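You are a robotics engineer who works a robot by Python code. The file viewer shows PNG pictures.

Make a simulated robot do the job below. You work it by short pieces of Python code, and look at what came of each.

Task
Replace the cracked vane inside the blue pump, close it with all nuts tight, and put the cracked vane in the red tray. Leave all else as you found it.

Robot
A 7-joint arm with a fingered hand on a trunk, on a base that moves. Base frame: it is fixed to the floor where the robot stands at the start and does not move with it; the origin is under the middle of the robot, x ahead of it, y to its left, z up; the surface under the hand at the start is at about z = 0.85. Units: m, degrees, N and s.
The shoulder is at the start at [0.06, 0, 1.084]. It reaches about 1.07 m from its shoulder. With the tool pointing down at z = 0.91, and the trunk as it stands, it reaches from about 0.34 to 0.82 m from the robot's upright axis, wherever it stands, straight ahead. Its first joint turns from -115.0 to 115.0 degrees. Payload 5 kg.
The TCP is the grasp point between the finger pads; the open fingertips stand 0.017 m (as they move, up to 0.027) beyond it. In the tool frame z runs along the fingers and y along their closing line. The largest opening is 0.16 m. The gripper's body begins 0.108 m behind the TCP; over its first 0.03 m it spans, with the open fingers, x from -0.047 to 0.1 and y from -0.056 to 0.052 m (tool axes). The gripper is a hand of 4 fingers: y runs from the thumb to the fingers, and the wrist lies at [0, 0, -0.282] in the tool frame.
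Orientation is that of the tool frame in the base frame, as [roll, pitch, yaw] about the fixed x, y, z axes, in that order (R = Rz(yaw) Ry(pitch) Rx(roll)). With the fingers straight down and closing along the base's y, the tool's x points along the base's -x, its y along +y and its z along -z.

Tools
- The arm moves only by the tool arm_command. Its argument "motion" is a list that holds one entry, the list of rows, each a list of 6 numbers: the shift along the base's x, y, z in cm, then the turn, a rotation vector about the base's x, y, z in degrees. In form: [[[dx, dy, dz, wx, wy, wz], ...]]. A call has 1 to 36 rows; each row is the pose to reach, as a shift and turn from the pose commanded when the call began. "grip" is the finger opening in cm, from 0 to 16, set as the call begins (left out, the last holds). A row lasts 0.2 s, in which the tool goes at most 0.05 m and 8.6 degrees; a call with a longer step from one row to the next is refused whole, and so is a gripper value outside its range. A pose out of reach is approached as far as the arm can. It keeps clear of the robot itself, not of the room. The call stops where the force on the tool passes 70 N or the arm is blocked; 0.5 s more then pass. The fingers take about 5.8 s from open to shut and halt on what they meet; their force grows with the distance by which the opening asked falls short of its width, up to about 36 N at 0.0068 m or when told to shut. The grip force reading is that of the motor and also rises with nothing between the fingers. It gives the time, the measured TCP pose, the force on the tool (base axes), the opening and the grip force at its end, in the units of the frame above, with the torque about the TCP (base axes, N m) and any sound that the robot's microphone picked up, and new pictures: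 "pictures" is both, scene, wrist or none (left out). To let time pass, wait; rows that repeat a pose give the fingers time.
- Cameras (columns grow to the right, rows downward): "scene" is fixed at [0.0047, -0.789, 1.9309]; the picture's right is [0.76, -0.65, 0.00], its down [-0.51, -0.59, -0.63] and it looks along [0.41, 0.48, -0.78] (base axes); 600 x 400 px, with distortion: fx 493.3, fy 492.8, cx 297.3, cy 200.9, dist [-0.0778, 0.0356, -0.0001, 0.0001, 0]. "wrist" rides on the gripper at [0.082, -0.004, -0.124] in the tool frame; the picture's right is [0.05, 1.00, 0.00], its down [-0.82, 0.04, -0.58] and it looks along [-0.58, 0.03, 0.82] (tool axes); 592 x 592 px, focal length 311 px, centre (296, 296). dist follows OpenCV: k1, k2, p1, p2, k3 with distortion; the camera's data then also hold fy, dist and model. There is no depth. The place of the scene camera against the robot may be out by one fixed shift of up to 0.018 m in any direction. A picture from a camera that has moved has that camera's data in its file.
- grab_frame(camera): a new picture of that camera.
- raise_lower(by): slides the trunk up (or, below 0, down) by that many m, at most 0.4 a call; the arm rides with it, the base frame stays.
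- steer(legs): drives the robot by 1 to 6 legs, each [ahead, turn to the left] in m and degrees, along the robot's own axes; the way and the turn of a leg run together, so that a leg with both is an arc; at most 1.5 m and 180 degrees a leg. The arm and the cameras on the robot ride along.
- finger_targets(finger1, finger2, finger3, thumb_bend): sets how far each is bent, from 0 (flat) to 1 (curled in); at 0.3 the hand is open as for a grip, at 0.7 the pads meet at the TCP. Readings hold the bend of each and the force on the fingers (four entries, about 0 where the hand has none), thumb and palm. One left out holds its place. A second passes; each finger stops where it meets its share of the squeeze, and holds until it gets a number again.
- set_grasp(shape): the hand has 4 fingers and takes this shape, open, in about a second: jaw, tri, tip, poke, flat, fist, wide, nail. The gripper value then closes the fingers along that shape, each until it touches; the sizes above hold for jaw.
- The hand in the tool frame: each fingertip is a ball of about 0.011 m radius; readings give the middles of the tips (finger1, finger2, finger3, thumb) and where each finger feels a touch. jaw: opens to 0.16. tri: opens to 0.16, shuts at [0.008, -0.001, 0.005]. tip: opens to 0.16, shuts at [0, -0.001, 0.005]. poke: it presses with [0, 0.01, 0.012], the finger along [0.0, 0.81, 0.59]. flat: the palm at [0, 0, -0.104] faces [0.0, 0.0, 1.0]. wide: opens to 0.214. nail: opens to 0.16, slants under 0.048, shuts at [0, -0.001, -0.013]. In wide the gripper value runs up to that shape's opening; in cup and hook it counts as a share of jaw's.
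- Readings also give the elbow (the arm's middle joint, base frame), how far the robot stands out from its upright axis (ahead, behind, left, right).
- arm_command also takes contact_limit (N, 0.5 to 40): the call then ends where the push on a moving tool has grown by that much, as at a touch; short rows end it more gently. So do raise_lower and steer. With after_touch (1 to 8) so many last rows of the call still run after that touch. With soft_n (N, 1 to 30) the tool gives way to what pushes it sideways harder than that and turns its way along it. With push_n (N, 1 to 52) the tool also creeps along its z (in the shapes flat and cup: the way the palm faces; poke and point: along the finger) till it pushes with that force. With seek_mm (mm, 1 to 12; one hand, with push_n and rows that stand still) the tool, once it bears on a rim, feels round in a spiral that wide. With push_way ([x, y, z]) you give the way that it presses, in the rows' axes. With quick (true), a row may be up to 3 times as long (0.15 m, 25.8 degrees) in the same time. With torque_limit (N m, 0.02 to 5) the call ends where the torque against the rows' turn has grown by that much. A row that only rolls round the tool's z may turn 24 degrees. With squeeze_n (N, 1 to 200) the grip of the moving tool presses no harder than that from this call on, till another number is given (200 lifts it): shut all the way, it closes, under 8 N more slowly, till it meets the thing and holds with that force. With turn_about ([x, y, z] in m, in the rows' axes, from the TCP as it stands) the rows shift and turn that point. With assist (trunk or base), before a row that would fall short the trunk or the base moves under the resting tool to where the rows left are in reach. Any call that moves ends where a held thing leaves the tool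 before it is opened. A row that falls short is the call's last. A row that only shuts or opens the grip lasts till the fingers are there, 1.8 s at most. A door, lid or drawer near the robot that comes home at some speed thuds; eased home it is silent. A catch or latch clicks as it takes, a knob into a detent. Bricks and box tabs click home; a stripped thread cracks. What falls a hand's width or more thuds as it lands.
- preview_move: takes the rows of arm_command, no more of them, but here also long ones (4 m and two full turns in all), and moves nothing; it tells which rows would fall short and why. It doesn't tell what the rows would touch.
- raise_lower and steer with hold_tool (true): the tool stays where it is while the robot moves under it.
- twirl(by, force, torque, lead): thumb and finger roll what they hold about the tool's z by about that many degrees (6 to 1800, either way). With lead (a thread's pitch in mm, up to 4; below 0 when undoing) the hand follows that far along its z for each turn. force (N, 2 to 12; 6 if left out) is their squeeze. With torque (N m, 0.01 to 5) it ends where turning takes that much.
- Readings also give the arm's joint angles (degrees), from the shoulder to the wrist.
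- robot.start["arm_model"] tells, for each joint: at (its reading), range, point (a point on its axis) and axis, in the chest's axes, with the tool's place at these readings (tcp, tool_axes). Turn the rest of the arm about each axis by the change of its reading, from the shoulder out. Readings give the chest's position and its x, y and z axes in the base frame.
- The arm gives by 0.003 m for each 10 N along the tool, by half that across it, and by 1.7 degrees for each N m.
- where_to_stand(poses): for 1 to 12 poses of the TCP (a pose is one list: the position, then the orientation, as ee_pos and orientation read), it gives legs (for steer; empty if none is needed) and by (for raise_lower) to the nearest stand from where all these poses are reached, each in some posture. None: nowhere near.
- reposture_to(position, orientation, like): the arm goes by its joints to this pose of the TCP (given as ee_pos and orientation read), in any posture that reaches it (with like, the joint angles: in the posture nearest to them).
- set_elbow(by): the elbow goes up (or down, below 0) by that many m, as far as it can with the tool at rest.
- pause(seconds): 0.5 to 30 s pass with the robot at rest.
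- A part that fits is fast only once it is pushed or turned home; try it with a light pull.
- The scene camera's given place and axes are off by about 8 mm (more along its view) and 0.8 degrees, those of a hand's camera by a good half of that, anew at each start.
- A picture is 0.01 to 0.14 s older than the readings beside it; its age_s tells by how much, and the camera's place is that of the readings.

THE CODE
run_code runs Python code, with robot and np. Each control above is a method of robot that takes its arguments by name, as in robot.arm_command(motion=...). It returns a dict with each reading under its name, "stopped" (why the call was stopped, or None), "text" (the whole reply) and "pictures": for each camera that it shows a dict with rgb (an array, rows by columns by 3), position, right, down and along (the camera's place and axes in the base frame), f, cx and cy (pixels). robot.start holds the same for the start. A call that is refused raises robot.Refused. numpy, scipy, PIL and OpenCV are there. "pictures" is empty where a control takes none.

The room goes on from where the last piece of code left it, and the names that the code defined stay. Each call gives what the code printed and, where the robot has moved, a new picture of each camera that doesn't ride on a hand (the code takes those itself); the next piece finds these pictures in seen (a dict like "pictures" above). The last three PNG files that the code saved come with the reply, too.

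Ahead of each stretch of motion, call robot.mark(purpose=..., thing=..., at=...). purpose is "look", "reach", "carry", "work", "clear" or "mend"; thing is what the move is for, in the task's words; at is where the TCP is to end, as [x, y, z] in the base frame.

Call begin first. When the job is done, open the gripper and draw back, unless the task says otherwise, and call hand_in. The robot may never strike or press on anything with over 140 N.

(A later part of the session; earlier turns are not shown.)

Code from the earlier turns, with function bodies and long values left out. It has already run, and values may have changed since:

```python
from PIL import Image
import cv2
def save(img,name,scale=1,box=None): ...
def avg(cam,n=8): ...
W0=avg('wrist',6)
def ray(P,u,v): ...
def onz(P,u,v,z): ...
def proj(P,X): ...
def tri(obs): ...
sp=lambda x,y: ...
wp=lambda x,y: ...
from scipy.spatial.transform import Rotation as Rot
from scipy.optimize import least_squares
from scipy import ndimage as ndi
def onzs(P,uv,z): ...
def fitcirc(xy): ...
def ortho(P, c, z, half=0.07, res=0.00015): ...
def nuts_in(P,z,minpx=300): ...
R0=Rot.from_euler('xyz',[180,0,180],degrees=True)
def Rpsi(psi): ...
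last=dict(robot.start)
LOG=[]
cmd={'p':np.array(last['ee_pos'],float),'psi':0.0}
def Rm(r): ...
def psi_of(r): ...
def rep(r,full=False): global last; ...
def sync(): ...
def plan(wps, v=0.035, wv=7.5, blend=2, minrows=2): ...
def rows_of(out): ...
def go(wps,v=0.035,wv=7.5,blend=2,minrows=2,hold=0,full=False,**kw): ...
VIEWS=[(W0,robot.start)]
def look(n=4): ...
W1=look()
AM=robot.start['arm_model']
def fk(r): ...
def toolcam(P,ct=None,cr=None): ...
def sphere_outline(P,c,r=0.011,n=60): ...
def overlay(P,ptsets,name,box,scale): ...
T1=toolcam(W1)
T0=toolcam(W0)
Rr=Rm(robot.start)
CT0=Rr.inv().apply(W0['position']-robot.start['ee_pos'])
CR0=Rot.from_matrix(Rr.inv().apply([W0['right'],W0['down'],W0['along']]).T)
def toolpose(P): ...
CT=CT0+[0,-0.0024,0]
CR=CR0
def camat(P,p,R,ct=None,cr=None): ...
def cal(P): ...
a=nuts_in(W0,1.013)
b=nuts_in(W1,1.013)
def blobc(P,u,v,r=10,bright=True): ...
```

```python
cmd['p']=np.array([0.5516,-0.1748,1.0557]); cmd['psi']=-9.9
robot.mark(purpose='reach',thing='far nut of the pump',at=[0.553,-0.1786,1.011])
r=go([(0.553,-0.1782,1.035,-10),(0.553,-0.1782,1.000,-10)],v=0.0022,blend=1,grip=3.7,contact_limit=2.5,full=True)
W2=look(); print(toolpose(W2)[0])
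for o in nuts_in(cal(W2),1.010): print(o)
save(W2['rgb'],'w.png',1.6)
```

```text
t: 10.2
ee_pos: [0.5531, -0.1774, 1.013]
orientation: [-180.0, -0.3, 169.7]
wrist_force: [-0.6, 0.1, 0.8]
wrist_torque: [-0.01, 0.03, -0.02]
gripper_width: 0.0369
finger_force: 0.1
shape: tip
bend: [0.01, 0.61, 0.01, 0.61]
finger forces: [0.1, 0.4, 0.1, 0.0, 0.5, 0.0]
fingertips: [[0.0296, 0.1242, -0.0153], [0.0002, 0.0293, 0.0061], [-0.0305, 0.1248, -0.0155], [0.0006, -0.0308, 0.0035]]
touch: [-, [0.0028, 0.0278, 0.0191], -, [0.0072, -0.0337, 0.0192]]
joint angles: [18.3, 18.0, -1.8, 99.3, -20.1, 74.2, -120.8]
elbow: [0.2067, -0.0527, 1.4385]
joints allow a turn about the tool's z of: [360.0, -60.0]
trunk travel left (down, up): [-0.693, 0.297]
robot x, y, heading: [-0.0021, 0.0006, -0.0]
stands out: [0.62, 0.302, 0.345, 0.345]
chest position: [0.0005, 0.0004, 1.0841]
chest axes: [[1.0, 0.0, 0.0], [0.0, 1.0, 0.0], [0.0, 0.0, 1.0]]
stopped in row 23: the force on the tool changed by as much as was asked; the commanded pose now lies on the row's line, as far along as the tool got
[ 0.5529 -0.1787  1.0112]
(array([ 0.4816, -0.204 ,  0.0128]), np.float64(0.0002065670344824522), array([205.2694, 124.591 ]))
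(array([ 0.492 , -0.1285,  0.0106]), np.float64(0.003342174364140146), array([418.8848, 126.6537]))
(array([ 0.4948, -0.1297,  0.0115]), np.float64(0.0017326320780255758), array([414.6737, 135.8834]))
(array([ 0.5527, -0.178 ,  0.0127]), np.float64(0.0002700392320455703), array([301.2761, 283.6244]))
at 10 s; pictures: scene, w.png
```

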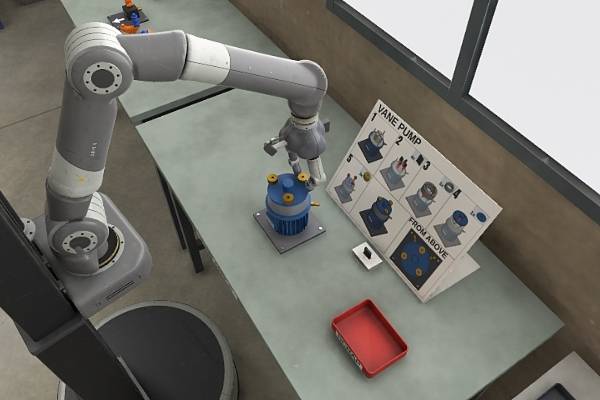

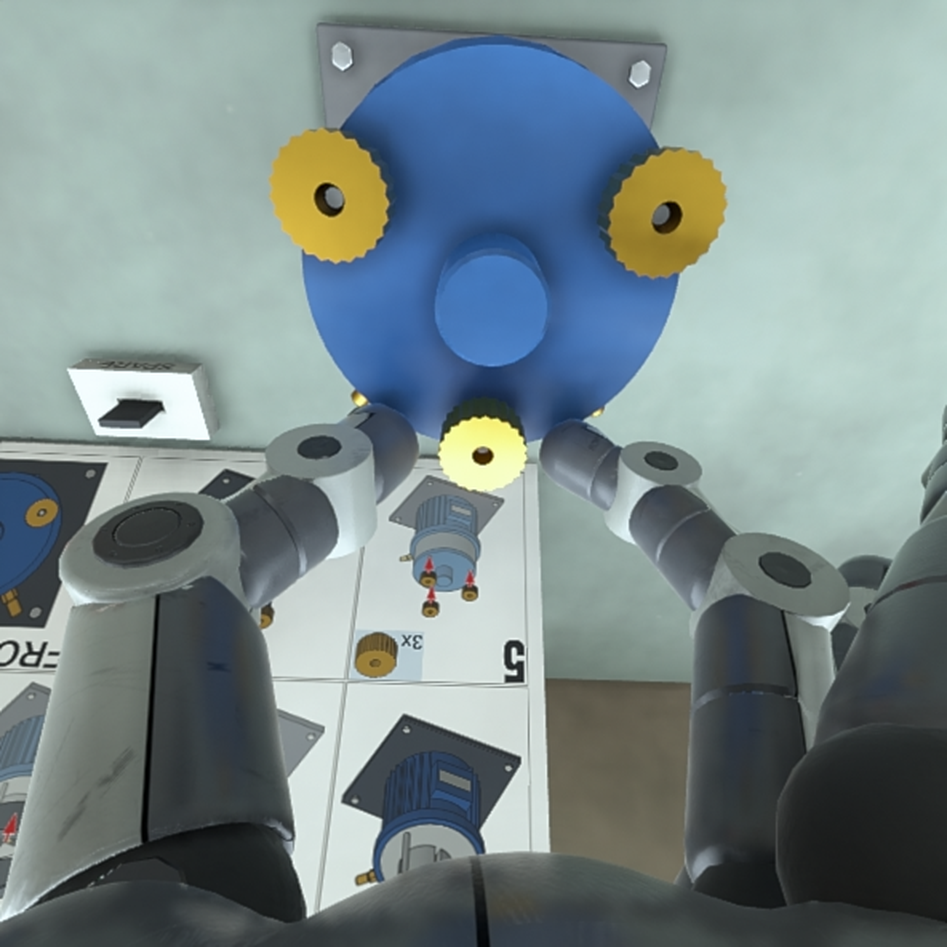

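```python
def holes_in(P,guess,r=14):
    # centre of the nut's hole (non-yellow blob inside)
    out=[]
    for u,v in guess:
        u0,v0=int(round(u)),int(round(v)); w=cv2.resize(P['rgb'][v0-r:v0+r+1,u0-r:u0+r+1],None,fx=4,fy=4,interpolation=cv2.INTER_CUBIC).astype(float)
        y=w[...,0]-w[...,2]; bg=np.median(np.r_[y[0],y[-1],y[:,0],y[:,-1]]); R_=w[...,0]; bR=np.median(np.r_[R_[0],R_[-1]])
        m=ndi.binary_fill_holes((y<bg*.55)|(R_<bR*.6)); L,n=ndi.label(m); yy,xx=np.nonzero(L==L[4*r+2,4*r+2])
        out.append([u0-r+(xx.mean()+.5)/4-.5,v0-r+(yy.mean()+.5)/4-.5])
    return np.array(out)
h0=holes_in(W0,[o[2] for o in a],9);h1=holes_in(W1,[o[2] for o in b],11);h2=holes_in(W2,[(205.3,124.6),(416.5,135),(301.3,283.6)])
for z in (1.008,1.010,1.012):
    print(z)
    for P,h in ((W0,h0),(W1,h1),(W2,h2)):
        X=onzs(cal(P),h,z); print('  ',X.mean(0),[round(np.linalg.norm(X[i]-X[(i+1)%3])*1000,2) for i in range(3)],X[2])
def circ(c,r,z,n=60):
    t=np.linspace(0,2*np.pi,n); return np.c_[c[0]+r*np.cos(t),c[1]+r*np.sin(t),np.full(n,z)]
C2=cal(W2)
overlay(C2,[proj(C2,circ((0.5527,-0.178),.0127,z)) for z in (1.010,0.994)],'a.png',(230,220,380,330),7)
robot.mark(purpose='work',thing='far nut of the pump',at=[0.553,-0.178,1.013])
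rep(robot.twirl(by=-360,force=10,torque=1.0,lead=-1.0),True)
W3=look(); C3=cal(W3); print(toolpose(W3)[0])
for o in nuts_in(C3,1.010): print(o)
overlay(C3,[proj(C3,circ((0.5527,-0.178),.0127,z)) for z in (1.010,0.994)],'b.png',(230,220,380,330),7)
```

```text
1.008
   [ 0.5099 -0.1709  1.008 ] [np.float64(75.75), np.float64(76.05), np.float64(75.91)] [ 0.5531 -0.1786  1.008 ]
   [ 0.5108 -0.1712  1.008 ] [np.float64(76.07), np.float64(76.3), np.float64(76.19)] [ 0.5542 -0.1789  1.008 ]
   [ 0.5105 -0.1704  1.008 ] [np.float64(77.04), np.float64(77.48), np.float64(77.46)] [ 0.5546 -0.1782  1.008 ]
1.01
   [ 0.5094 -0.1704  1.01  ] [np.float64(75.07), np.float64(75.37), np.float64(75.22)] [ 0.5522 -0.178   1.01  ]
   [ 0.5104 -0.1712  1.01  ] [np.float64(75.19), np.float64(75.41), np.float64(75.3)] [ 0.5532 -0.1788  1.01  ]
   [ 0.5099 -0.1704  1.01  ] [np.float64(75.83), np.float64(76.27), np.float64(76.25)] [ 0.5533 -0.1781  1.01  ]
1.012
   [ 0.5089 -0.1698  1.012 ] [np.float64(74.38), np.float64(74.68), np.float64(74.54)] [ 0.5513 -0.1773  1.012 ]
   [ 0.5099 -0.1711  1.012 ] [np.float64(74.3), np.float64(74.52), np.float64(74.42)] [ 0.5523 -0.1786  1.012 ]
   [ 0.5093 -0.1704  1.012 ] [np.float64(74.63), np.float64(75.06), np.float64(75.03)] [ 0.552  -0.1779  1.012 ]
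t: 76.6
ee_pos: [0.5511, -0.1753, 1.0135]
orientation: [179.7, 0.7, 169.3]
wrist_force: [0.8, -0.2, -0.8]
mean force: [-0.23, 0.16, -0.29]
wrist_torque: [0.02, 0.02, 0.01]
gripper_width: 0.0499
finger_force: 0.1
shape: tip
bend: [0.02, 0.57, 0.02, 0.58]
finger forces: [0.0, 0.0, 0.1, 0.0, 0.0, 0.1]
fingertips: [[0.0304, 0.1243, -0.0154], [-0.0001, 0.0364, 0.0067], [-0.0301, 0.1231, -0.0141], [-0.0004, -0.038, 0.0041]]
joint angles: [21.5, 17.1, 1.9, 100.4, -20.3, 72.8, -119.4]
elbow: [0.2008, -0.0519, 1.4415]
trunk travel left (down, up): [-0.693, 0.297]
robot x, y, heading: [-0.0021, 0.0006, -0.0]
stands out: [0.616, 0.302, 0.345, 0.345]
chest position: [0.0006, 0.0004, 1.0841]
chest axes: [[1.0, 0.0, -0.0001], [0.0, 1.0, 0.0], [0.0001, 0.0, 1.0]]
fingers rolled: -360.0
strokes: 7
[ 0.5506 -0.1769  1.0126]
(array([ 0.4806, -0.2043,  0.0128]), np.float64(0.0002068516107972188), array([199.4649, 130.0295]))
(array([ 0.4895, -0.1272,  0.0094]), np.float64(0.0028460339779054515), array([416.1165, 125.2503]))
(array([ 0.5518, -0.1781,  0.0123]), np.float64(0.0008075724543668745), array([297.7228, 284.8896]))
at 77 s; pictures: scene, a.png, b.png
```

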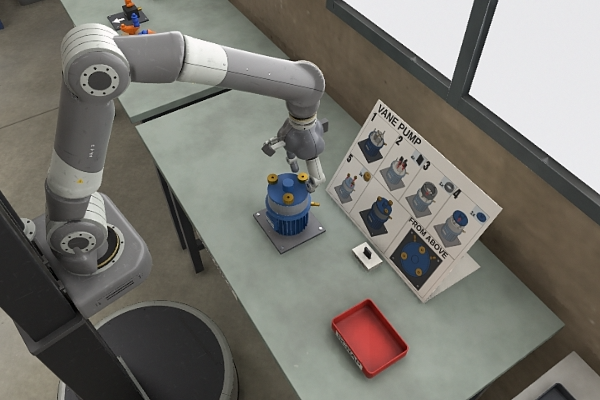

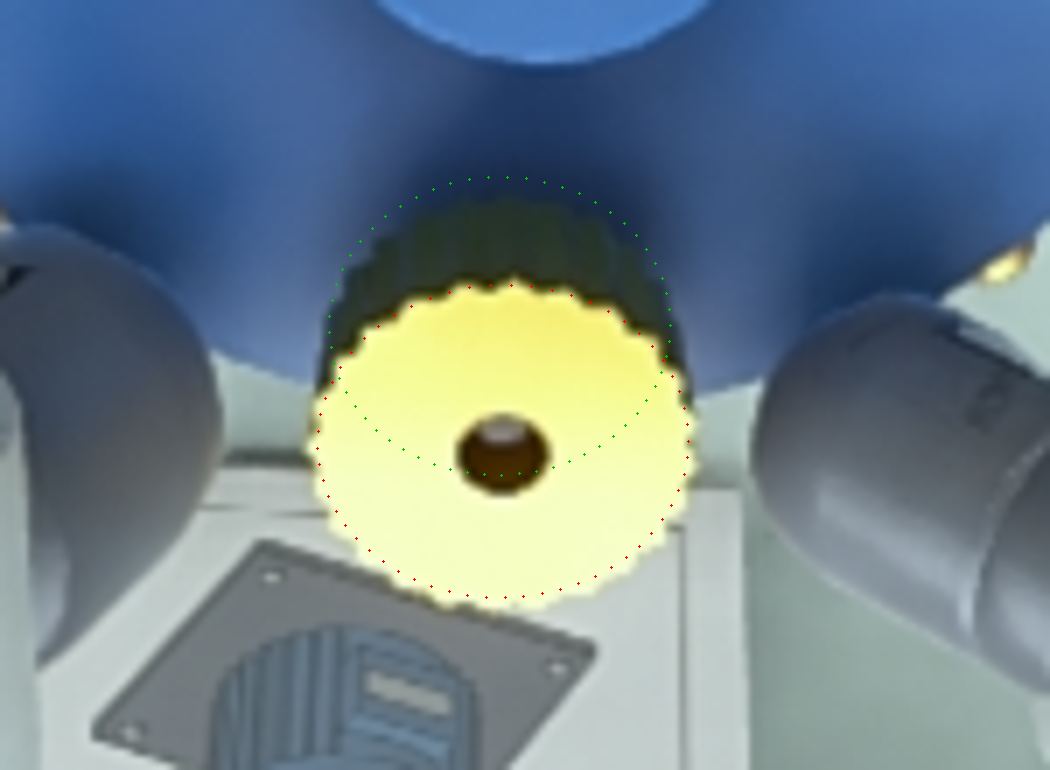

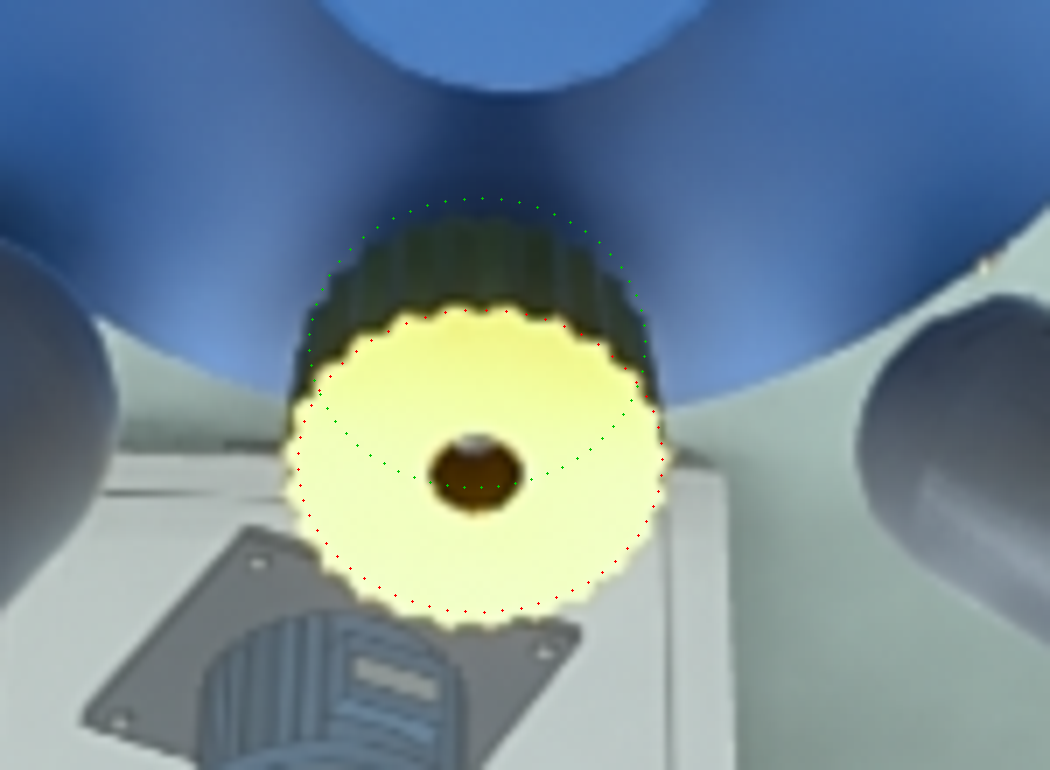

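```python
g=proj(C3,np.c_[onzs(C2,h2,1.011)]); 
h3=holes_in(W3,[(199.5,130),g[1],(297.7,287.3)])
for P,h in ((W2,h2),(W3,h3)):
    X=onzs(cal(P),h,1.011); print(X,[round(np.linalg.norm(X[i]-X[(i+1)%3])*1000,2) for i in range(3)],X[2]-(X[0]+X[1])/2, toolpose(P)[1].as_euler('xyz',degrees=True))
save(np.hstack([W2['rgb'][265:305,281:321],W3['rgb'][268:308,278:318]]),'a.png',14)
save(W3['rgb'],'w.png',1.6)
```

```text
[[ 0.4815 -0.2036  1.011 ]
 [ 0.4946 -0.1295  1.011 ]
 [ 0.5527 -0.178   1.011 ]] [np.float64(75.23), np.float64(75.66), np.float64(75.64)] [ 0.0646 -0.0115  0.    ] [179.9128  -0.3667 169.6887]
[[ 0.4804 -0.2039  1.011 ]
 [ 0.4936 -0.1295  1.011 ]
 [ 0.5526 -0.1782  1.011 ]] [np.float64(75.57), np.float64(76.51), np.float64(76.56)] [ 0.0655 -0.0115  0.    ] [179.4732   0.5553 169.3847]
at 77 s; pictures: a.png, w.png
```

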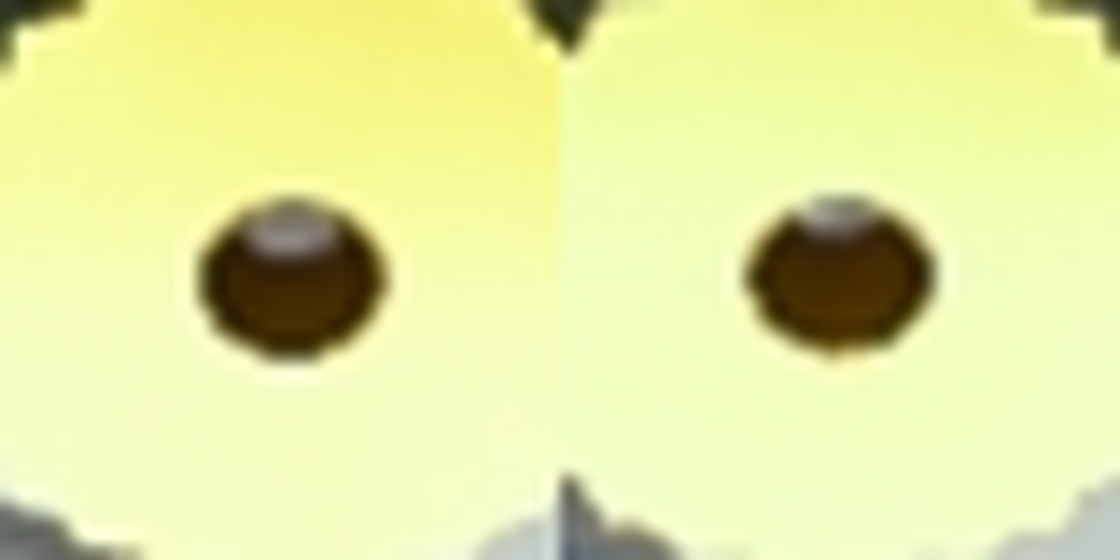

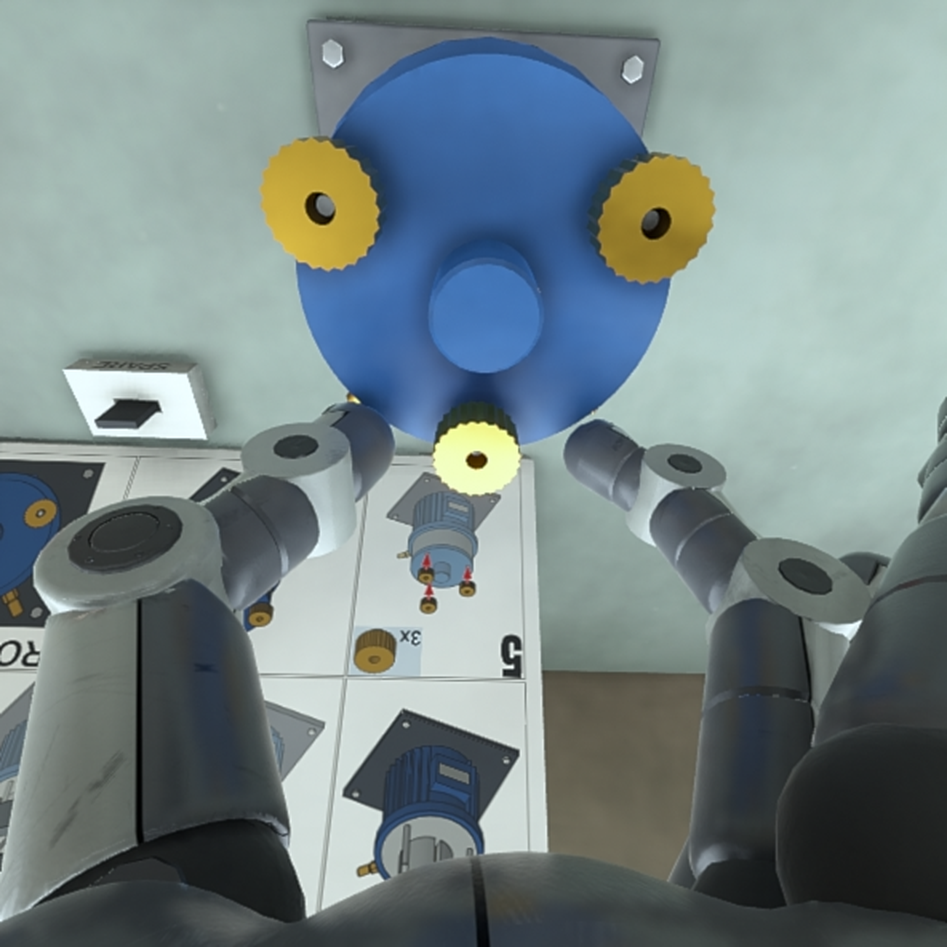

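```python
r=rep(robot.twirl(by=-1800,force=6,lead=-1.0),True)
W4=look(); C4=cal(W4); print(toolpose(W4)[0])
for o in nuts_in(C4,1.011): print(o)
save(W4['rgb'],'w.png',1.6)
```

```text
t: 145.6
ee_pos: [0.5505, -0.1768, 1.015]
orientation: [178.8, 0.7, -150.1]
wrist_force: [0.5, -0.2, -0.8]
mean force: [0.03, -0.15, -0.29]
wrist_torque: [-0.01, 0.0, -0.01]
gripper_width: 0.0286
finger_force: 0.0
shape: tip
bend: [0.05, 0.62, 0.05, 0.63]
finger forces: [0.0, 0.0, 0.0, 0.0, 0.0, 0.0]
fingertips: [[0.0297, 0.1217, -0.0108], [0.0004, 0.0261, 0.0071], [-0.0306, 0.1211, -0.0122], [-0.0002, -0.0278, 0.004]]
joint angles: [28.7, 18.0, 9.9, 99.3, -22.9, 74.8, -159.3]
elbow: [0.2, -0.0697, 1.438]
trunk travel left (down, up): [-0.693, 0.297]
robot x, y, heading: [-0.0021, 0.0006, -0.0]
stands out: [0.617, 0.302, 0.345, 0.345]
chest position: [0.0006, 0.0004, 1.0841]
chest axes: [[1.0, 0.0, -0.0001], [0.0, 1.0, 0.0], [0.0001, 0.0, 1.0]]
fingers rolled: -461.0
strokes: 8
[ 0.552  -0.1781  1.0139]
(array([ 0.4813, -0.2044,  0.0116]), np.float64(0.0035464606464228818), array([348.3401, 103.8944]))
(array([ 0.5545, -0.1767,  0.0131]), np.float64(0.00020524345300691326), array([299.2226, 287.0574]))
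at 146 s; pictures: scene, w.png
```

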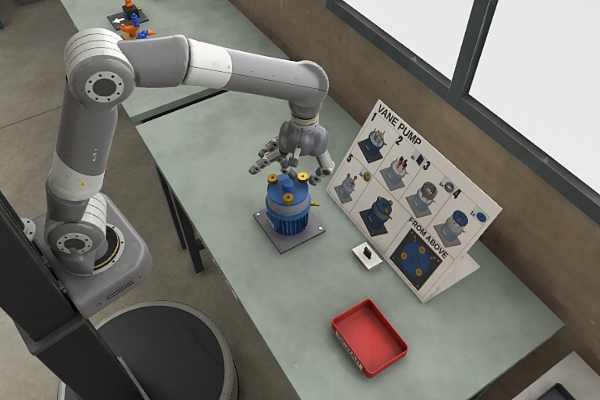

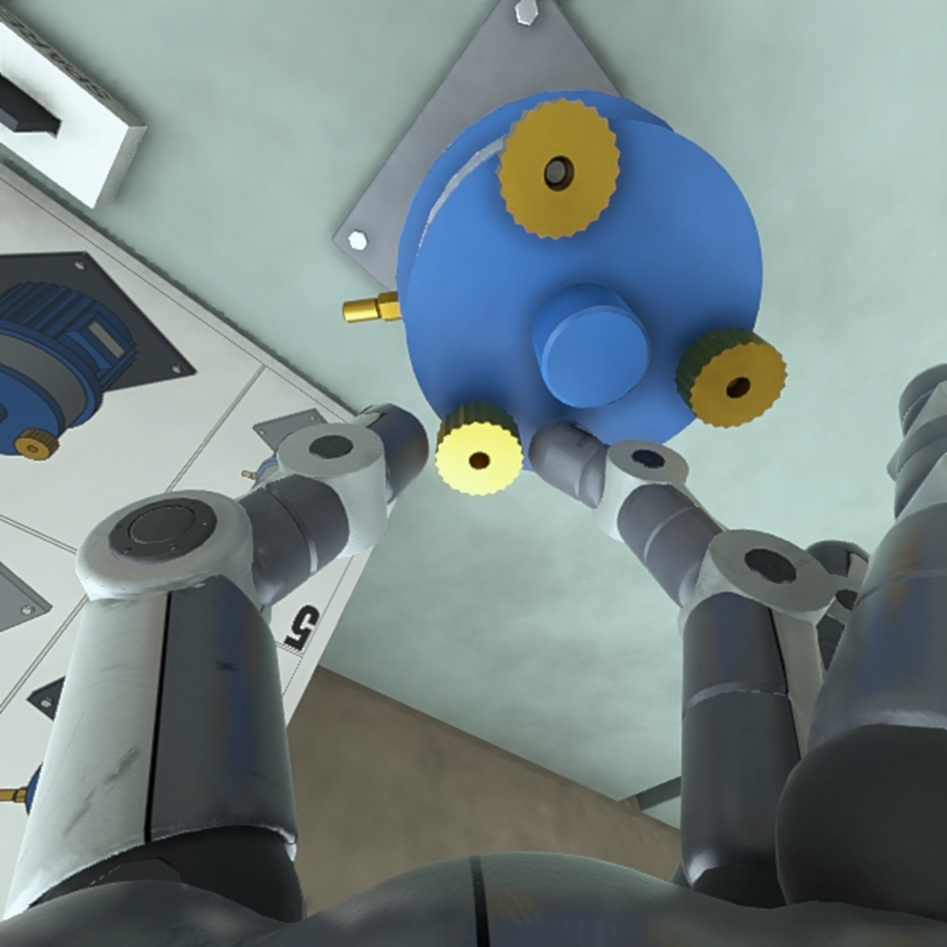

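```python
print({k:v for k,v in r.items() if k not in('text','pictures')})
save(W4['rgb'],'a.png',6,(230,160,430,330))
```

```text
{'stopped': None, 't': 145.6, 'ee_pos': [0.5505, -0.1768, 1.015], 'orientation': [178.8, 0.7, -150.1], 'wrist_force': [0.5, -0.2, -0.8], 'mean force': [0.03, -0.15, -0.29], 'wrist_torque': [-0.01, 0.0, -0.01], 'gripper_width': 0.0286, 'finger_force': 0.0, 'shape': 'tip', 'bend': [0.05, 0.62, 0.05, 0.63], 'finger forces': [0.0, 0.0, 0.0, 0.0, 0.0, 0.0], 'fingertips': [[0.0297, 0.1217, -0.0108], [0.0004, 0.0261, 0.0071], [-0.0306, 0.1211, -0.0122], [-0.0002, -0.0278, 0.004]], 'joint angles': [28.7, 18.0, 9.9, 99.3, -22.9, 74.8, -159.3], 'elbow': [0.2, -0.0697, 1.438], 'trunk travel left (down, up)': [-0.693, 0.297], 'robot x, y, heading': [-0.0021, 0.0006, -0.0], 'stands out': [0.617, 0.302, 0.345, 0.345], 'chest position': [0.0006, 0.0004, 1.0841], 'chest axes': [[1.0, 0.0, -0.0001], [0.0, 1.0, 0.0], [0.0001, 0.0, 1.0]], 'fingers rolled': -461.0, 'strokes': 8}
at 146 s; pictures: a.png
```

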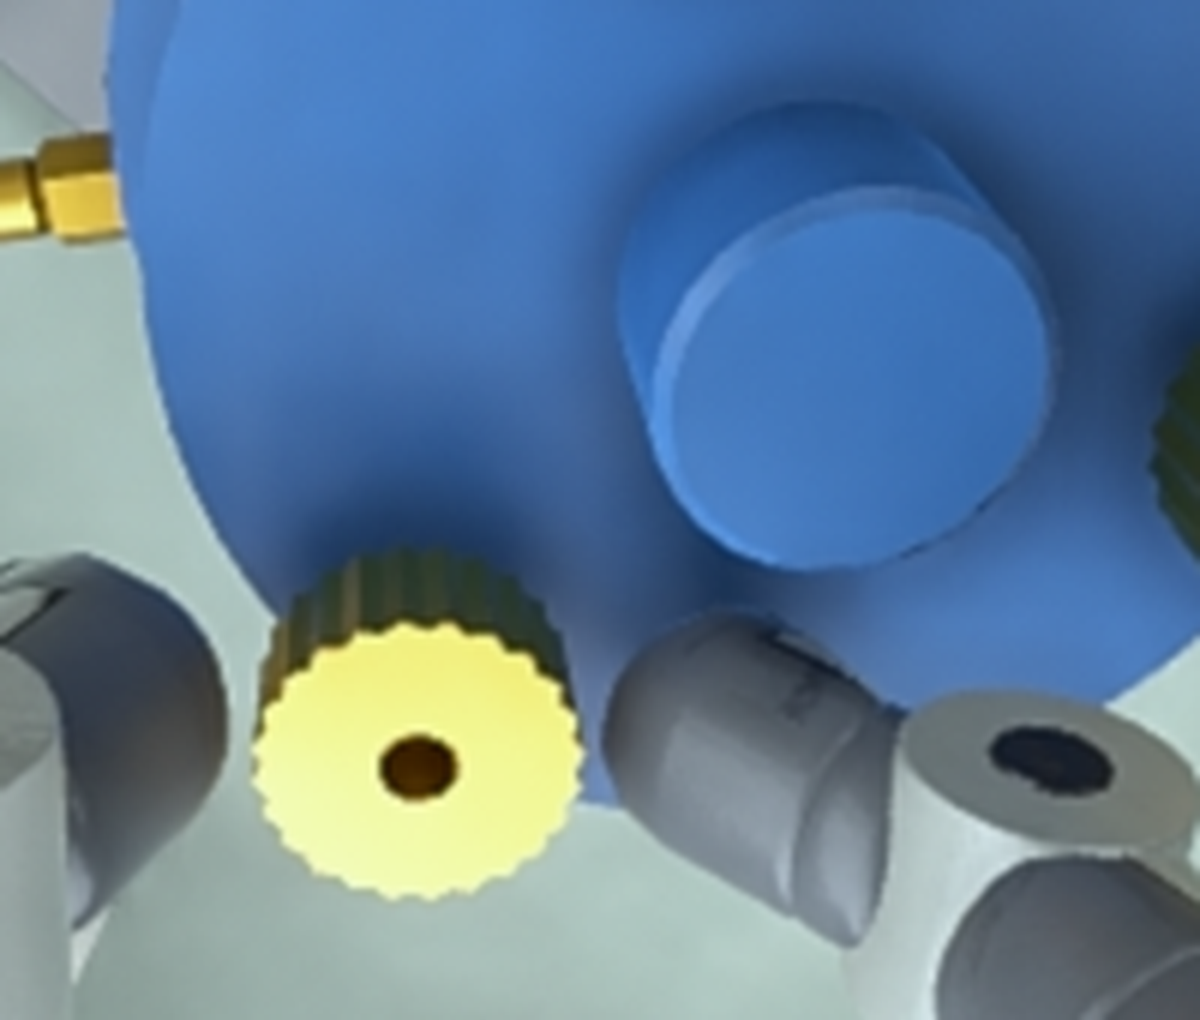

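```python
def corner(P,u,v,w=3):
    g=cv2.cvtColor(P['rgb'],cv2.COLOR_RGB2GRAY); c=cv2.cornerSubPix(g,np.float32([[[u,v]]]),(w,w),(-1,-1),(3,30,0.01))[0,0]
    return c.astype(float) if np.hypot(c[0]-u,c[1]-v)<2 else np.array([u,v])
h4=holes_in(W4,[wp(558,173),wp(738,386),wp(479,460)])
OBS=[]
def addview(P,d): OBS.append((P,d))
B=lambda P,x,y,r=10:blobc(P,*wp(x,y),r=r); K=lambda P,x,y:corner(P,*wp(x,y))
addview(W0,dict(A=h0[0],B=h0[1],C=h0[2],b1=B(W0,275,80),b2=B(W0,488,139),b3=B(W0,450,324,7),c1=K(W0,259,54),c2=K(W0,507,122),h2=K(W0,20,272),h3=K(W0,138,351),h1=K(W0,128,294)))
addview(W1,dict(A=h1[0],B=h1[1],C=h1[2],b1=B(W1,355,71),b2=B(W1,608,88),c1=K(W1,334,44),c2=K(W1,630,65),h2=K(W1,107,342),h3=K(W1,231,408),h1=K(W1,217,347)))
addview(W2,dict(A=h2[0],B=h2[1],C=h2[2],b1=B(W2,341,56,12),b2=B(W2,639,73,12),c1=K(W2,317,24),c2=K(W2,667,45),h2=K(W2,67,367),h3=K(W2,209,440),h1=K(W2,190,374)))
addview(W3,dict(A=h3[0],B=h3[1],b1=B(W3,332,53,12),b2=B(W3,632,69,12),c1=K(W3,307,21),c2=K(W3,660,40),h2=K(W3,63,368),h3=K(W3,205,440),h1=K(W3,186,373)))
addview(W4,dict(A=h4[0],B=h4[1],b4=B(W4,358,240),h3=K(W4,96,208),h1=K(W4,128,127)))
PTS={}
def bundle(verbose=True,sp_=0.0007,sr=0.15):
    global CT,CR,PTS,POSES
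    names=sorted({k for P,d in OBS for k in d if sum(k in dd for _,dd in OBS)>1})
    X0=[PTS[k] if k in PTS else tri([(cal(P),*d[k]) for P,d in OBS if k in d])[0] for k in names]
    tp=[toolpose(P) for P,_ in OBS]; n=len(OBS)
    def unpack(x):
        ct=CT0+x[:3]*1e-3; cr=CR0*Rot.from_rotvec(np.radians(x[3:6]))
        ps=[(tp[i][0]+x[6+6*i:9+6*i]*1e-3,Rot.from_rotvec(np.radians(x[9+6*i:12+6*i]))*tp[i][1]) for i in range(n)]
        return ct,cr,ps,dict(zip(names,np.array(X0)+x[6+6*n:].reshape(-1,3)*1e-3))
    def res(x):
        ct,cr,ps,X=unpack(x); o=[x[:3]/4,x[3:6]/0.45]
        for i in range(n): o+=[x[6+6*i:9+6*i]/(sp_*1e3),x[9+6*i:12+6*i]/sr]
        for i,(P,d) in enumerate(OBS):
            ks=[k for k in d if k in X]
            if ks: o.append(((proj(camat(P,*ps[i],ct,cr),np.array([X[k] for k in ks]))-np.array([d[k] for k in ks]))/0.35).ravel())
        return np.concatenate(o)
    s=least_squares(res,np.zeros(6+6*n+3*len(names)),loss='soft_l1',f_scale=2.0)
    CT,CR,POSES,X=unpack(s.x); PTS.update(X); sd=np.sqrt(np.diag(np.linalg.inv(s.jac.T@s.jac)))
    if verbose:
        print('handeye',s.x[:6],'sd',sd[:6],'rms',np.sqrt(np.mean(s.fun[6+6*n:]**2))*.35,'max',abs(s.fun[6+6*n:]).max()*.35)
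        print('pose corr rms',np.sqrt((s.x[6:6+6*n].reshape(-1,6)**2).mean(0)))
        for j,k in enumerate(names): print(k,X[k],sd[6+6*n+3*j:9+6*n+3*j].round(2))
bundle()
def bc(i): return camat(OBS[i][0],*POSES[i])
def zon(P,uv,xy):
    o,d=ray(P,*uv); t=((np.array(xy)[:2]-o[:2])@d[:2])/(d[:2]@d[:2]); X=o+t*d; return X[2],np.linalg.norm(X[:2]-np.array(xy)[:2])
print(zon(bc(3),h3[2],PTS['C']),zon(bc(4),h4[2],PTS['C']))
for p,R in POSES: print(p,R.as_euler('xyz',degrees=True))
```

```text
handeye [-0.2379 -0.6424  0.5178  0.3138 -0.1373 -0.3451] sd [1.595  1.4035 4.0008 0.2773 0.2987 0.3657] rms 0.21667672425712853 max 1.2059887314586888
pose corr rms [0.5729 0.3739 0.3687 0.0447 0.0334 0.0587]
A [ 0.4811 -0.2027  1.0106] [1.36 1.3  4.27]
B [ 0.4937 -0.1289  1.0112] [1.35 1.3  4.15]
C [ 0.5509 -0.1767  1.0118] [1.35 1.2  4.25]
b1 [ 0.4401 -0.223   0.86  ] [1.65 1.82 5.4 ]
b2 [ 0.4617 -0.0963  0.8588] [1.71 1.7  4.78]
c1 [ 0.4277 -0.2323  0.8527] [1.72 1.91 5.33]
c2 [ 0.4536 -0.0852  0.8578] [1.76 1.76 4.79]
h1 [ 0.5684 -0.3493  0.8634] [1.98 2.79 6.28]
h2 [ 0.5554 -0.4157  0.867 ] [2.5  4.82 7.  ]
h3 [ 0.6094 -0.353   0.8694] [2.32 2.83 6.14]
(np.float64(1.0128195935645874), np.float64(1.785710301928562e-05)) (np.float64(1.0143509020685892), np.float64(0.0005468800660913166))
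[ 0.5368 -0.0992  1.1065] [179.9327  -0.0874 179.8944]
[ 0.5512 -0.1745  1.0562] [179.9046  -0.4077 170.1973]
[ 0.5526 -0.179   1.0112] [179.9315  -0.3611 169.7352]
[ 0.5514 -0.177   1.012 ] [179.4771   0.5652 169.413 ]
[ 0.5519 -0.178   1.0139] [ 178.8611    0.4614 -149.9994]
at 146 s; pictures: none, as the robot has not moved
```

```python
cmd.update(p=np.array([0.5516,-0.1777,1.0142]),psi=30.0,tilt=Rot.from_euler('xyz',[178.85,0.65,-150],degrees=True)*Rpsi(30).inv())
def rows_of(out):
    tl=cmd.get('tilt'); rows=[]; n=len(out)
    for k,o in enumerate(out):
        w=np.array([0,0,o[3]-cmd['psi']])
        if tl is not None:
            Rk=Rot.from_rotvec(tl.as_rotvec()*(1-(k+1)/n))*Rpsi(o[3]); w=(Rk*(tl*Rpsi(cmd['psi'])).inv()).as_rotvec(degrees=True)
        rows.append([*map(float,(o[:3]-cmd['p'])*100),*map(float,w)])
    return rows
def go(wps,v=0.035,wv=7.5,blend=2,minrows=2,hold=0,pre=0,full=False,quiet=False,**kw):
    global last
    out=plan(wps,v,wv,blend,minrows); rows=rows_of(out); rows=[[0.]*6]*pre+rows+[rows[-1]]*hold
    r=robot.arm_command(motion=[rows],**kw); cmd['tilt']=None
    if quiet and not r['stopped']: last=r; LOG.append(r)
    else: rep(r,full)
    if r['stopped'] or any(k in kw for k in('push_n','soft_n')): cmd['psi']=out[-1,3]; sync()
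    else: cmd['p']=out[-1,:3].copy(); cmd['psi']=out[-1,3]
    return r
def grip(g,n=1,quiet=False,full=False,**kw):
    global last
    r=robot.arm_command(motion=[[[0.]*6]*n],grip=g,**kw)
    if quiet: last=r; LOG.append(r)
    else: rep(r,full)
    return r
robot.mark(purpose='work',thing='far nut of the pump',at=[0.552,-0.178,1.02])
go([(0.5518,-0.1777,1.0140,-55)],wv=8.3,blend=1,grip=3.3)
W5=look(); save(W5['rgb'],'w5.png',1.6)
grip(0,squeeze_n=8,full=True)
W6=look()
go([(*cmd['p'][:2],cmd['p'][2]+0.00025,35)],wv=20,blend=1,full=True)
W7=look(); save(W7['rgb'],'w7.png',1.6)
save(np.hstack([P['rgb'][240:330,240:360] for P in (W5,W6,W7)]),'a.png',4)
```

```text
t 148.4 pos [0.5494, -0.1775, 1.0145] ori [179.8, -0.2, 125.2] F [-0.2, 0.5, -0.9] T [0.01, 0.02, 0.01] w 0.0308 ff [0.0, 0.0, 0.0, 0.0, 0.0, 0.0] tips [0.0004, 0.0261, 0.0071] [-0.0005, -0.0307, 0.0036] stop None {}
t: 149.7
ee_pos: [0.5496, -0.1772, 1.0143]
orientation: [179.8, -0.2, 125.3]
wrist_force: [0.9, 0.5, -0.5]
mean force: [0.76, 0.33, 0.17]
wrist_torque: [0.04, -0.03, 0.02]
gripper_width: 0.0201
finger_force: 8.3
shape: tip
bend: [0.11, 0.65, 0.13, 0.65]
finger forces: [0.1, 8.2, 0.0, 0.0, 7.0, 0.1]
fingertips: [[0.0307, 0.1135, -0.0059], [0.0001, 0.0214, 0.0071], [-0.03, 0.1113, -0.0035], [0.0, -0.024, 0.0038]]
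touch: [-, [0.0001, 0.0128, 0.0078], -, [-0.0009, -0.0136, 0.0045]]
joint angles: [17.8, 17.5, -2.6, 99.9, -19.3, 73.8, -76.8]
elbow: [0.202, -0.0467, 1.4438]
joints allow a turn about the tool's z of: [350.0, -100.0]
trunk travel left (down, up): [-0.693, 0.297]
robot x, y, heading: [-0.0021, 0.0006, -0.0]
stands out: [0.677, 0.302, 0.345, 0.345]
chest position: [0.0007, 0.0005, 1.0841]
chest axes: [[1.0, 0.0001, -0.0002], [-0.0001, 1.0, -0.0001], [0.0002, 0.0001, 1.0]]
t: 151.7
ee_pos: [0.5499, -0.1774, 1.015]
orientation: [179.7, -0.1, -145.1]
wrist_force: [-1.7, 0.8, 0.8]
wrist_torque: [0.02, 0.02, 0.02]
gripper_width: 0.0199
finger_force: 7.8
shape: tip
bend: [0.26, 0.65, 0.27, 0.65]
finger forces: [0.1, 7.7, 0.0, 0.1, 7.6, 0.0]
fingertips: [[0.0309, 0.096, 0.0044], [0.0001, 0.0214, 0.0071], [-0.0302, 0.0951, 0.0044], [0.0, -0.024, 0.0038]]
touch: [-, [0.0013, 0.0133, 0.0067], -, [-0.0007, -0.0131, 0.0044]]
joint angles: [28.7, 18.0, 10.7, 99.5, -24.4, 74.5, -162.7]
elbow: [0.203, -0.0697, 1.4414]
joints allow a turn about the tool's z of: [360.0, -10.0]
trunk travel left (down, up): [-0.693, 0.297]
robot x, y, heading: [-0.0021, 0.0006, -0.0]
stands out: [0.618, 0.302, 0.345, 0.345]
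chest position: [0.0006, 0.0003, 1.0841]
chest axes: [[1.0, 0.0, -0.0001], [0.0, 1.0, 0.0001], [0.0001, -0.0001, 1.0]]
at 152 s; pictures: scene, w5.png, w7.png, a.png
```

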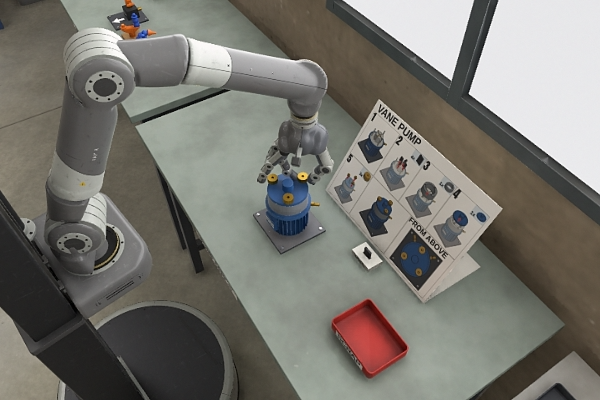

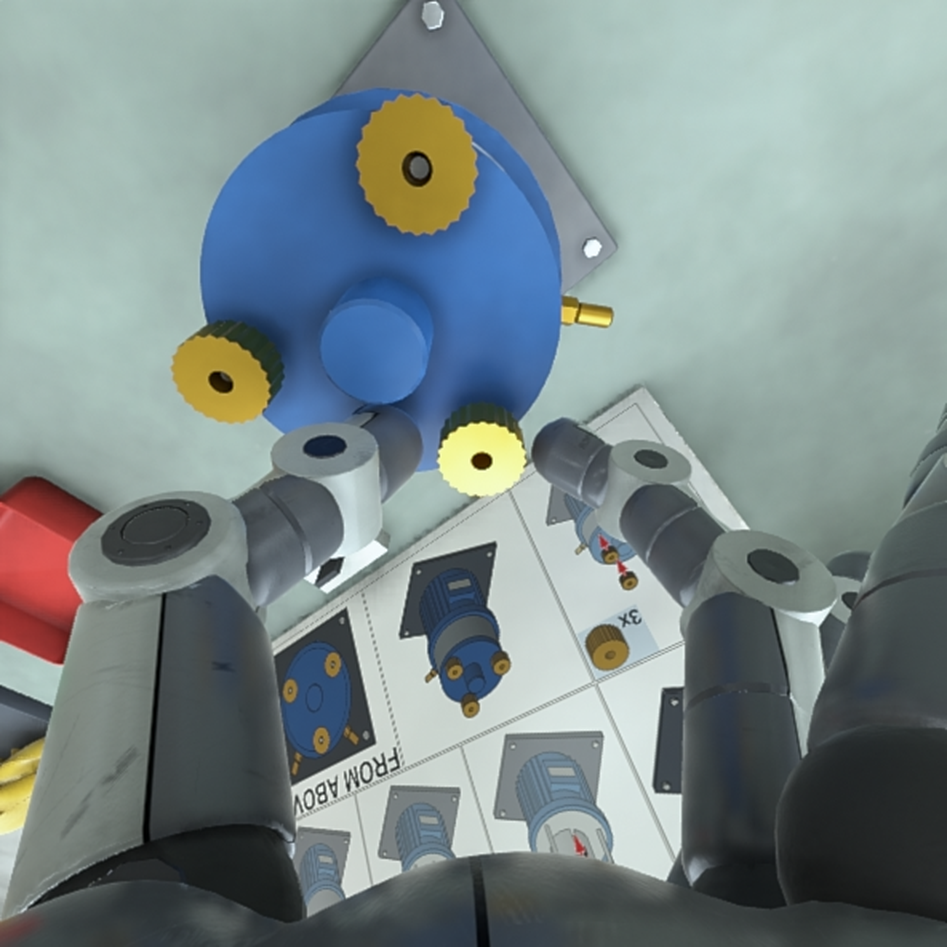

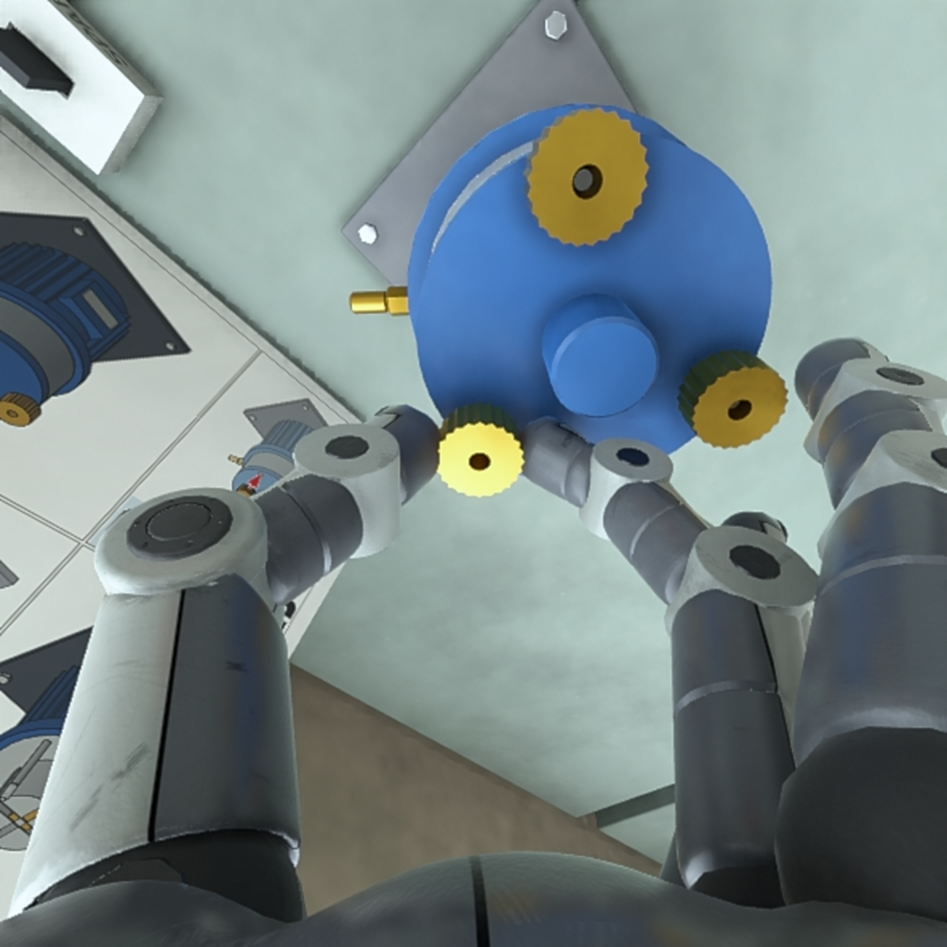

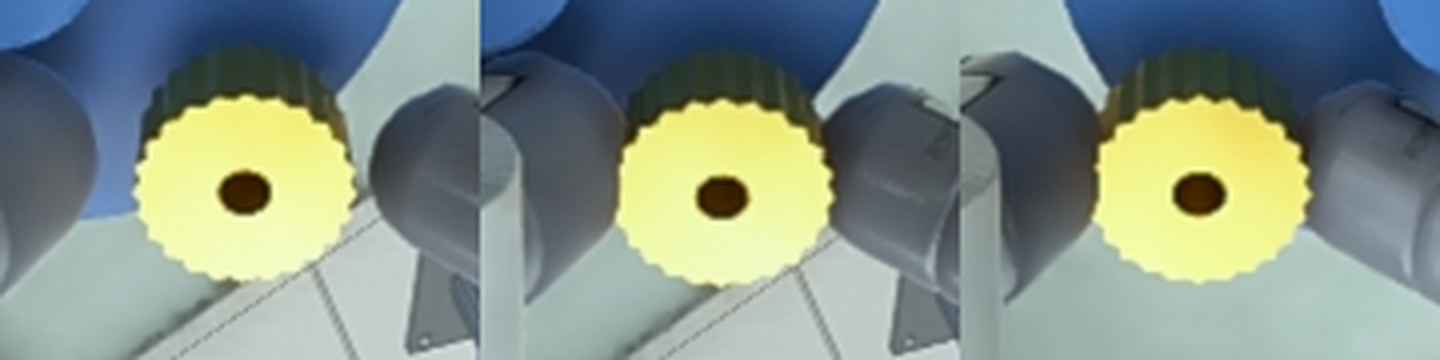

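```python
W8=look(); save(W8['rgb'],'w.png',1.6)
for P in (W5,W6,W7,W8): print(toolpose(P)[0],holes_in(P,[(300.5,288)]))
```

```text
[ 0.5511 -0.1775  1.0133] [[300.7849 287.7912]]
[ 0.5511 -0.1773  1.0135] [[300.0619 288.9114]]
[ 0.5522 -0.1775  1.0134] [[299.3454 288.0806]]
[ 0.5522 -0.1775  1.0134] [[299.3454 288.0807]]
at 152 s; pictures: w.png
```

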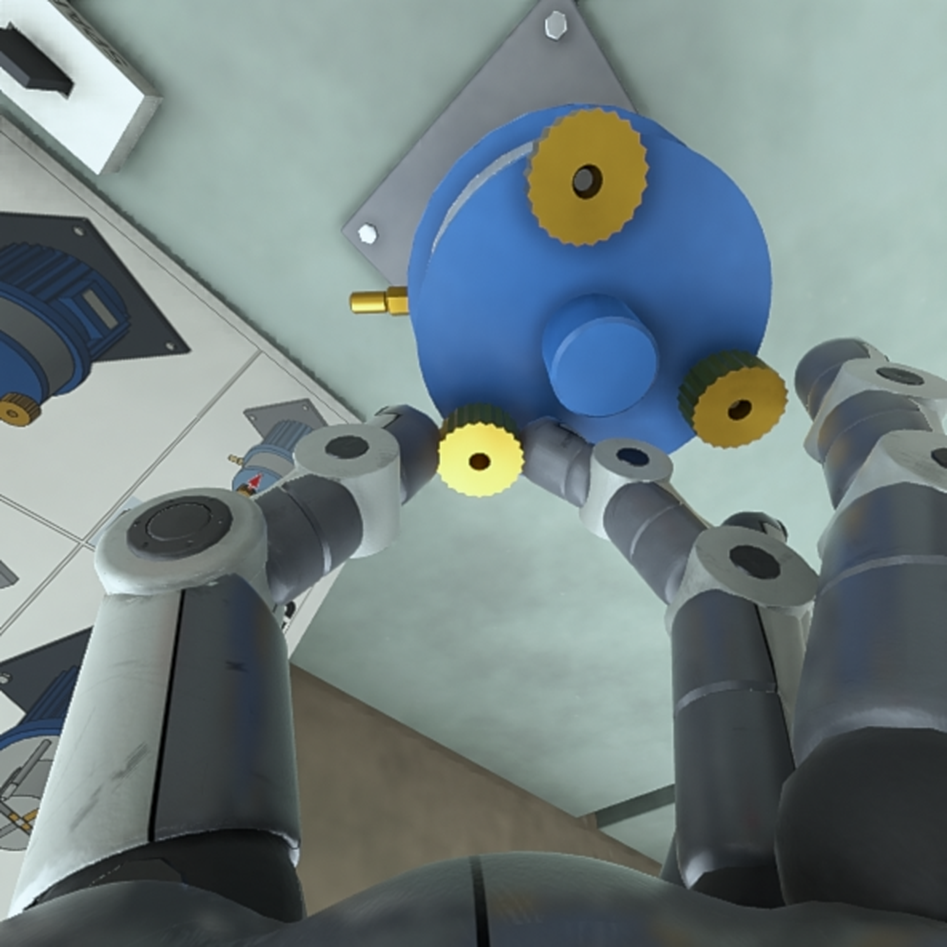

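```python
turned={'C':911.0}
def undo_stroke(name,xy,z0,lo,hi,pull=0.0012,sq=8,back=True,gopen=3.2):
    z=z0+turned[name]/360*0.001
    if back: go([(*xy,z,lo)],wv=22,blend=1,pre=1,grip=gopen,quiet=True)
    f0=last['finger forces']; 
    g=grip(1.6,squeeze_n=sq,quiet=True)
    turned[name]+=hi-lo; z=z0+turned[name]/360*0.001
    r=go([(*xy,z+pull,hi)],wv=22,blend=1,hold=2 if pull else 0,quiet=True,pictures='wrist')
    P=r['pictures']['wrist']; h=holes_in(P,[(300,288)])[0]
    F=r.get('mean force',r['wrist_force'])
    print(name,turned[name],'t',r['t'],'free',max(f0),'gF',g.get('mean force'),g['finger_force'],'F',F,'Tz',r['wrist_torque'][2],'w',r['gripper_width'],r['finger_force'],'z',r['ee_pos'][2],'hole',h.round(1))
    return r,F,h
XY={'C':(0.5518,-0.1777)}; Z0=1.0115
for i in range(4):
    r,F,h=undo_stroke('C',XY['C'],Z0,-55,35)
    if r['stopped'] or F[2]>-1.0: break
save(r['pictures']['wrist']['rgb'],'w.png',4,(200,160,440,340))
```

```text
C 1001.0 t 158.2 free 0.1 gF [0.24, 0.13, 0.02] 7.9 F [2.14, -1.0, -1.62] Tz -0.05 w 0.0216 8.5 z 1.0139 hole [299.3 287.9]
C 1091.0 t 163.6 free 0.1 gF [-0.5, -0.14, -0.25] 8.5 F [1.24, -1.26, -1.18] Tz -0.01 w 0.0214 8.1 z 1.015 hole [299.5 287.7]
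C 1181.0 t 169.7 free 0.0 gF [-0.12, 0.26, 0.07] 8.2 F [-0.19, 0.29, -0.42] Tz -0.05 w 0.0213 8.2 z 1.0153 hole [300.1 289.1]
at 170 s; pictures: scene, w.png
```

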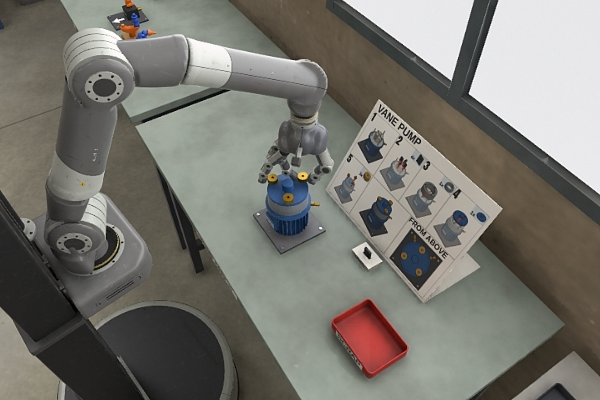

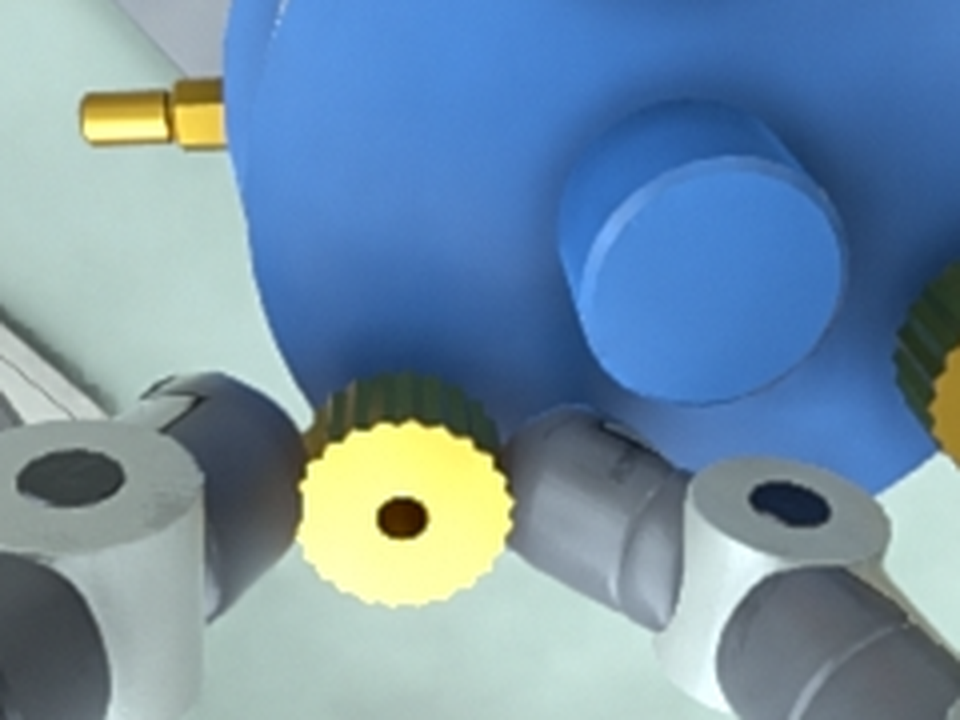

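```python
robot.mark(purpose='carry',thing='far nut of the pump',at=[0.56,0.0,0.868])
print(cmd)
r=go([(*XY['C'],1.045,35)],v=0.005,blend=1,contact_limit=4)
W9=look(); print(toolpose(W9)[0],holes_in(W9,[(300.5,288)])); save(W9['rgb'],'w.png',1.6); save(W9['rgb'],'a.png',6,(220,170,400,330))
```

```text
{'p': array([ 0.5518, -0.1777,  1.016 ]), 'psi': np.float64(35.0), 'tilt': None}
t 170.8 pos [0.5513, -0.1778, 1.0202] ori [180.0, 0.1, -144.8] F [-2.9, -1.6, 4.4] T [0.01, -0.04, 0.0] w 0.0213 ff [0.1, 8.6, 0.0, 0.1, 9.1, 0.2] tips [0.0001, 0.0216, 0.0056] [0.0001, -0.0213, 0.0037] stop stopped in row 3: the force on the tool changed by as much as was asked; the commanded pose now lies on the row's line, as far along as the tool got {}
[ 0.5519 -0.1778  1.0208] [[300.0222 283.6443]]
at 171 s; pictures: scene, w.png, a.png
```

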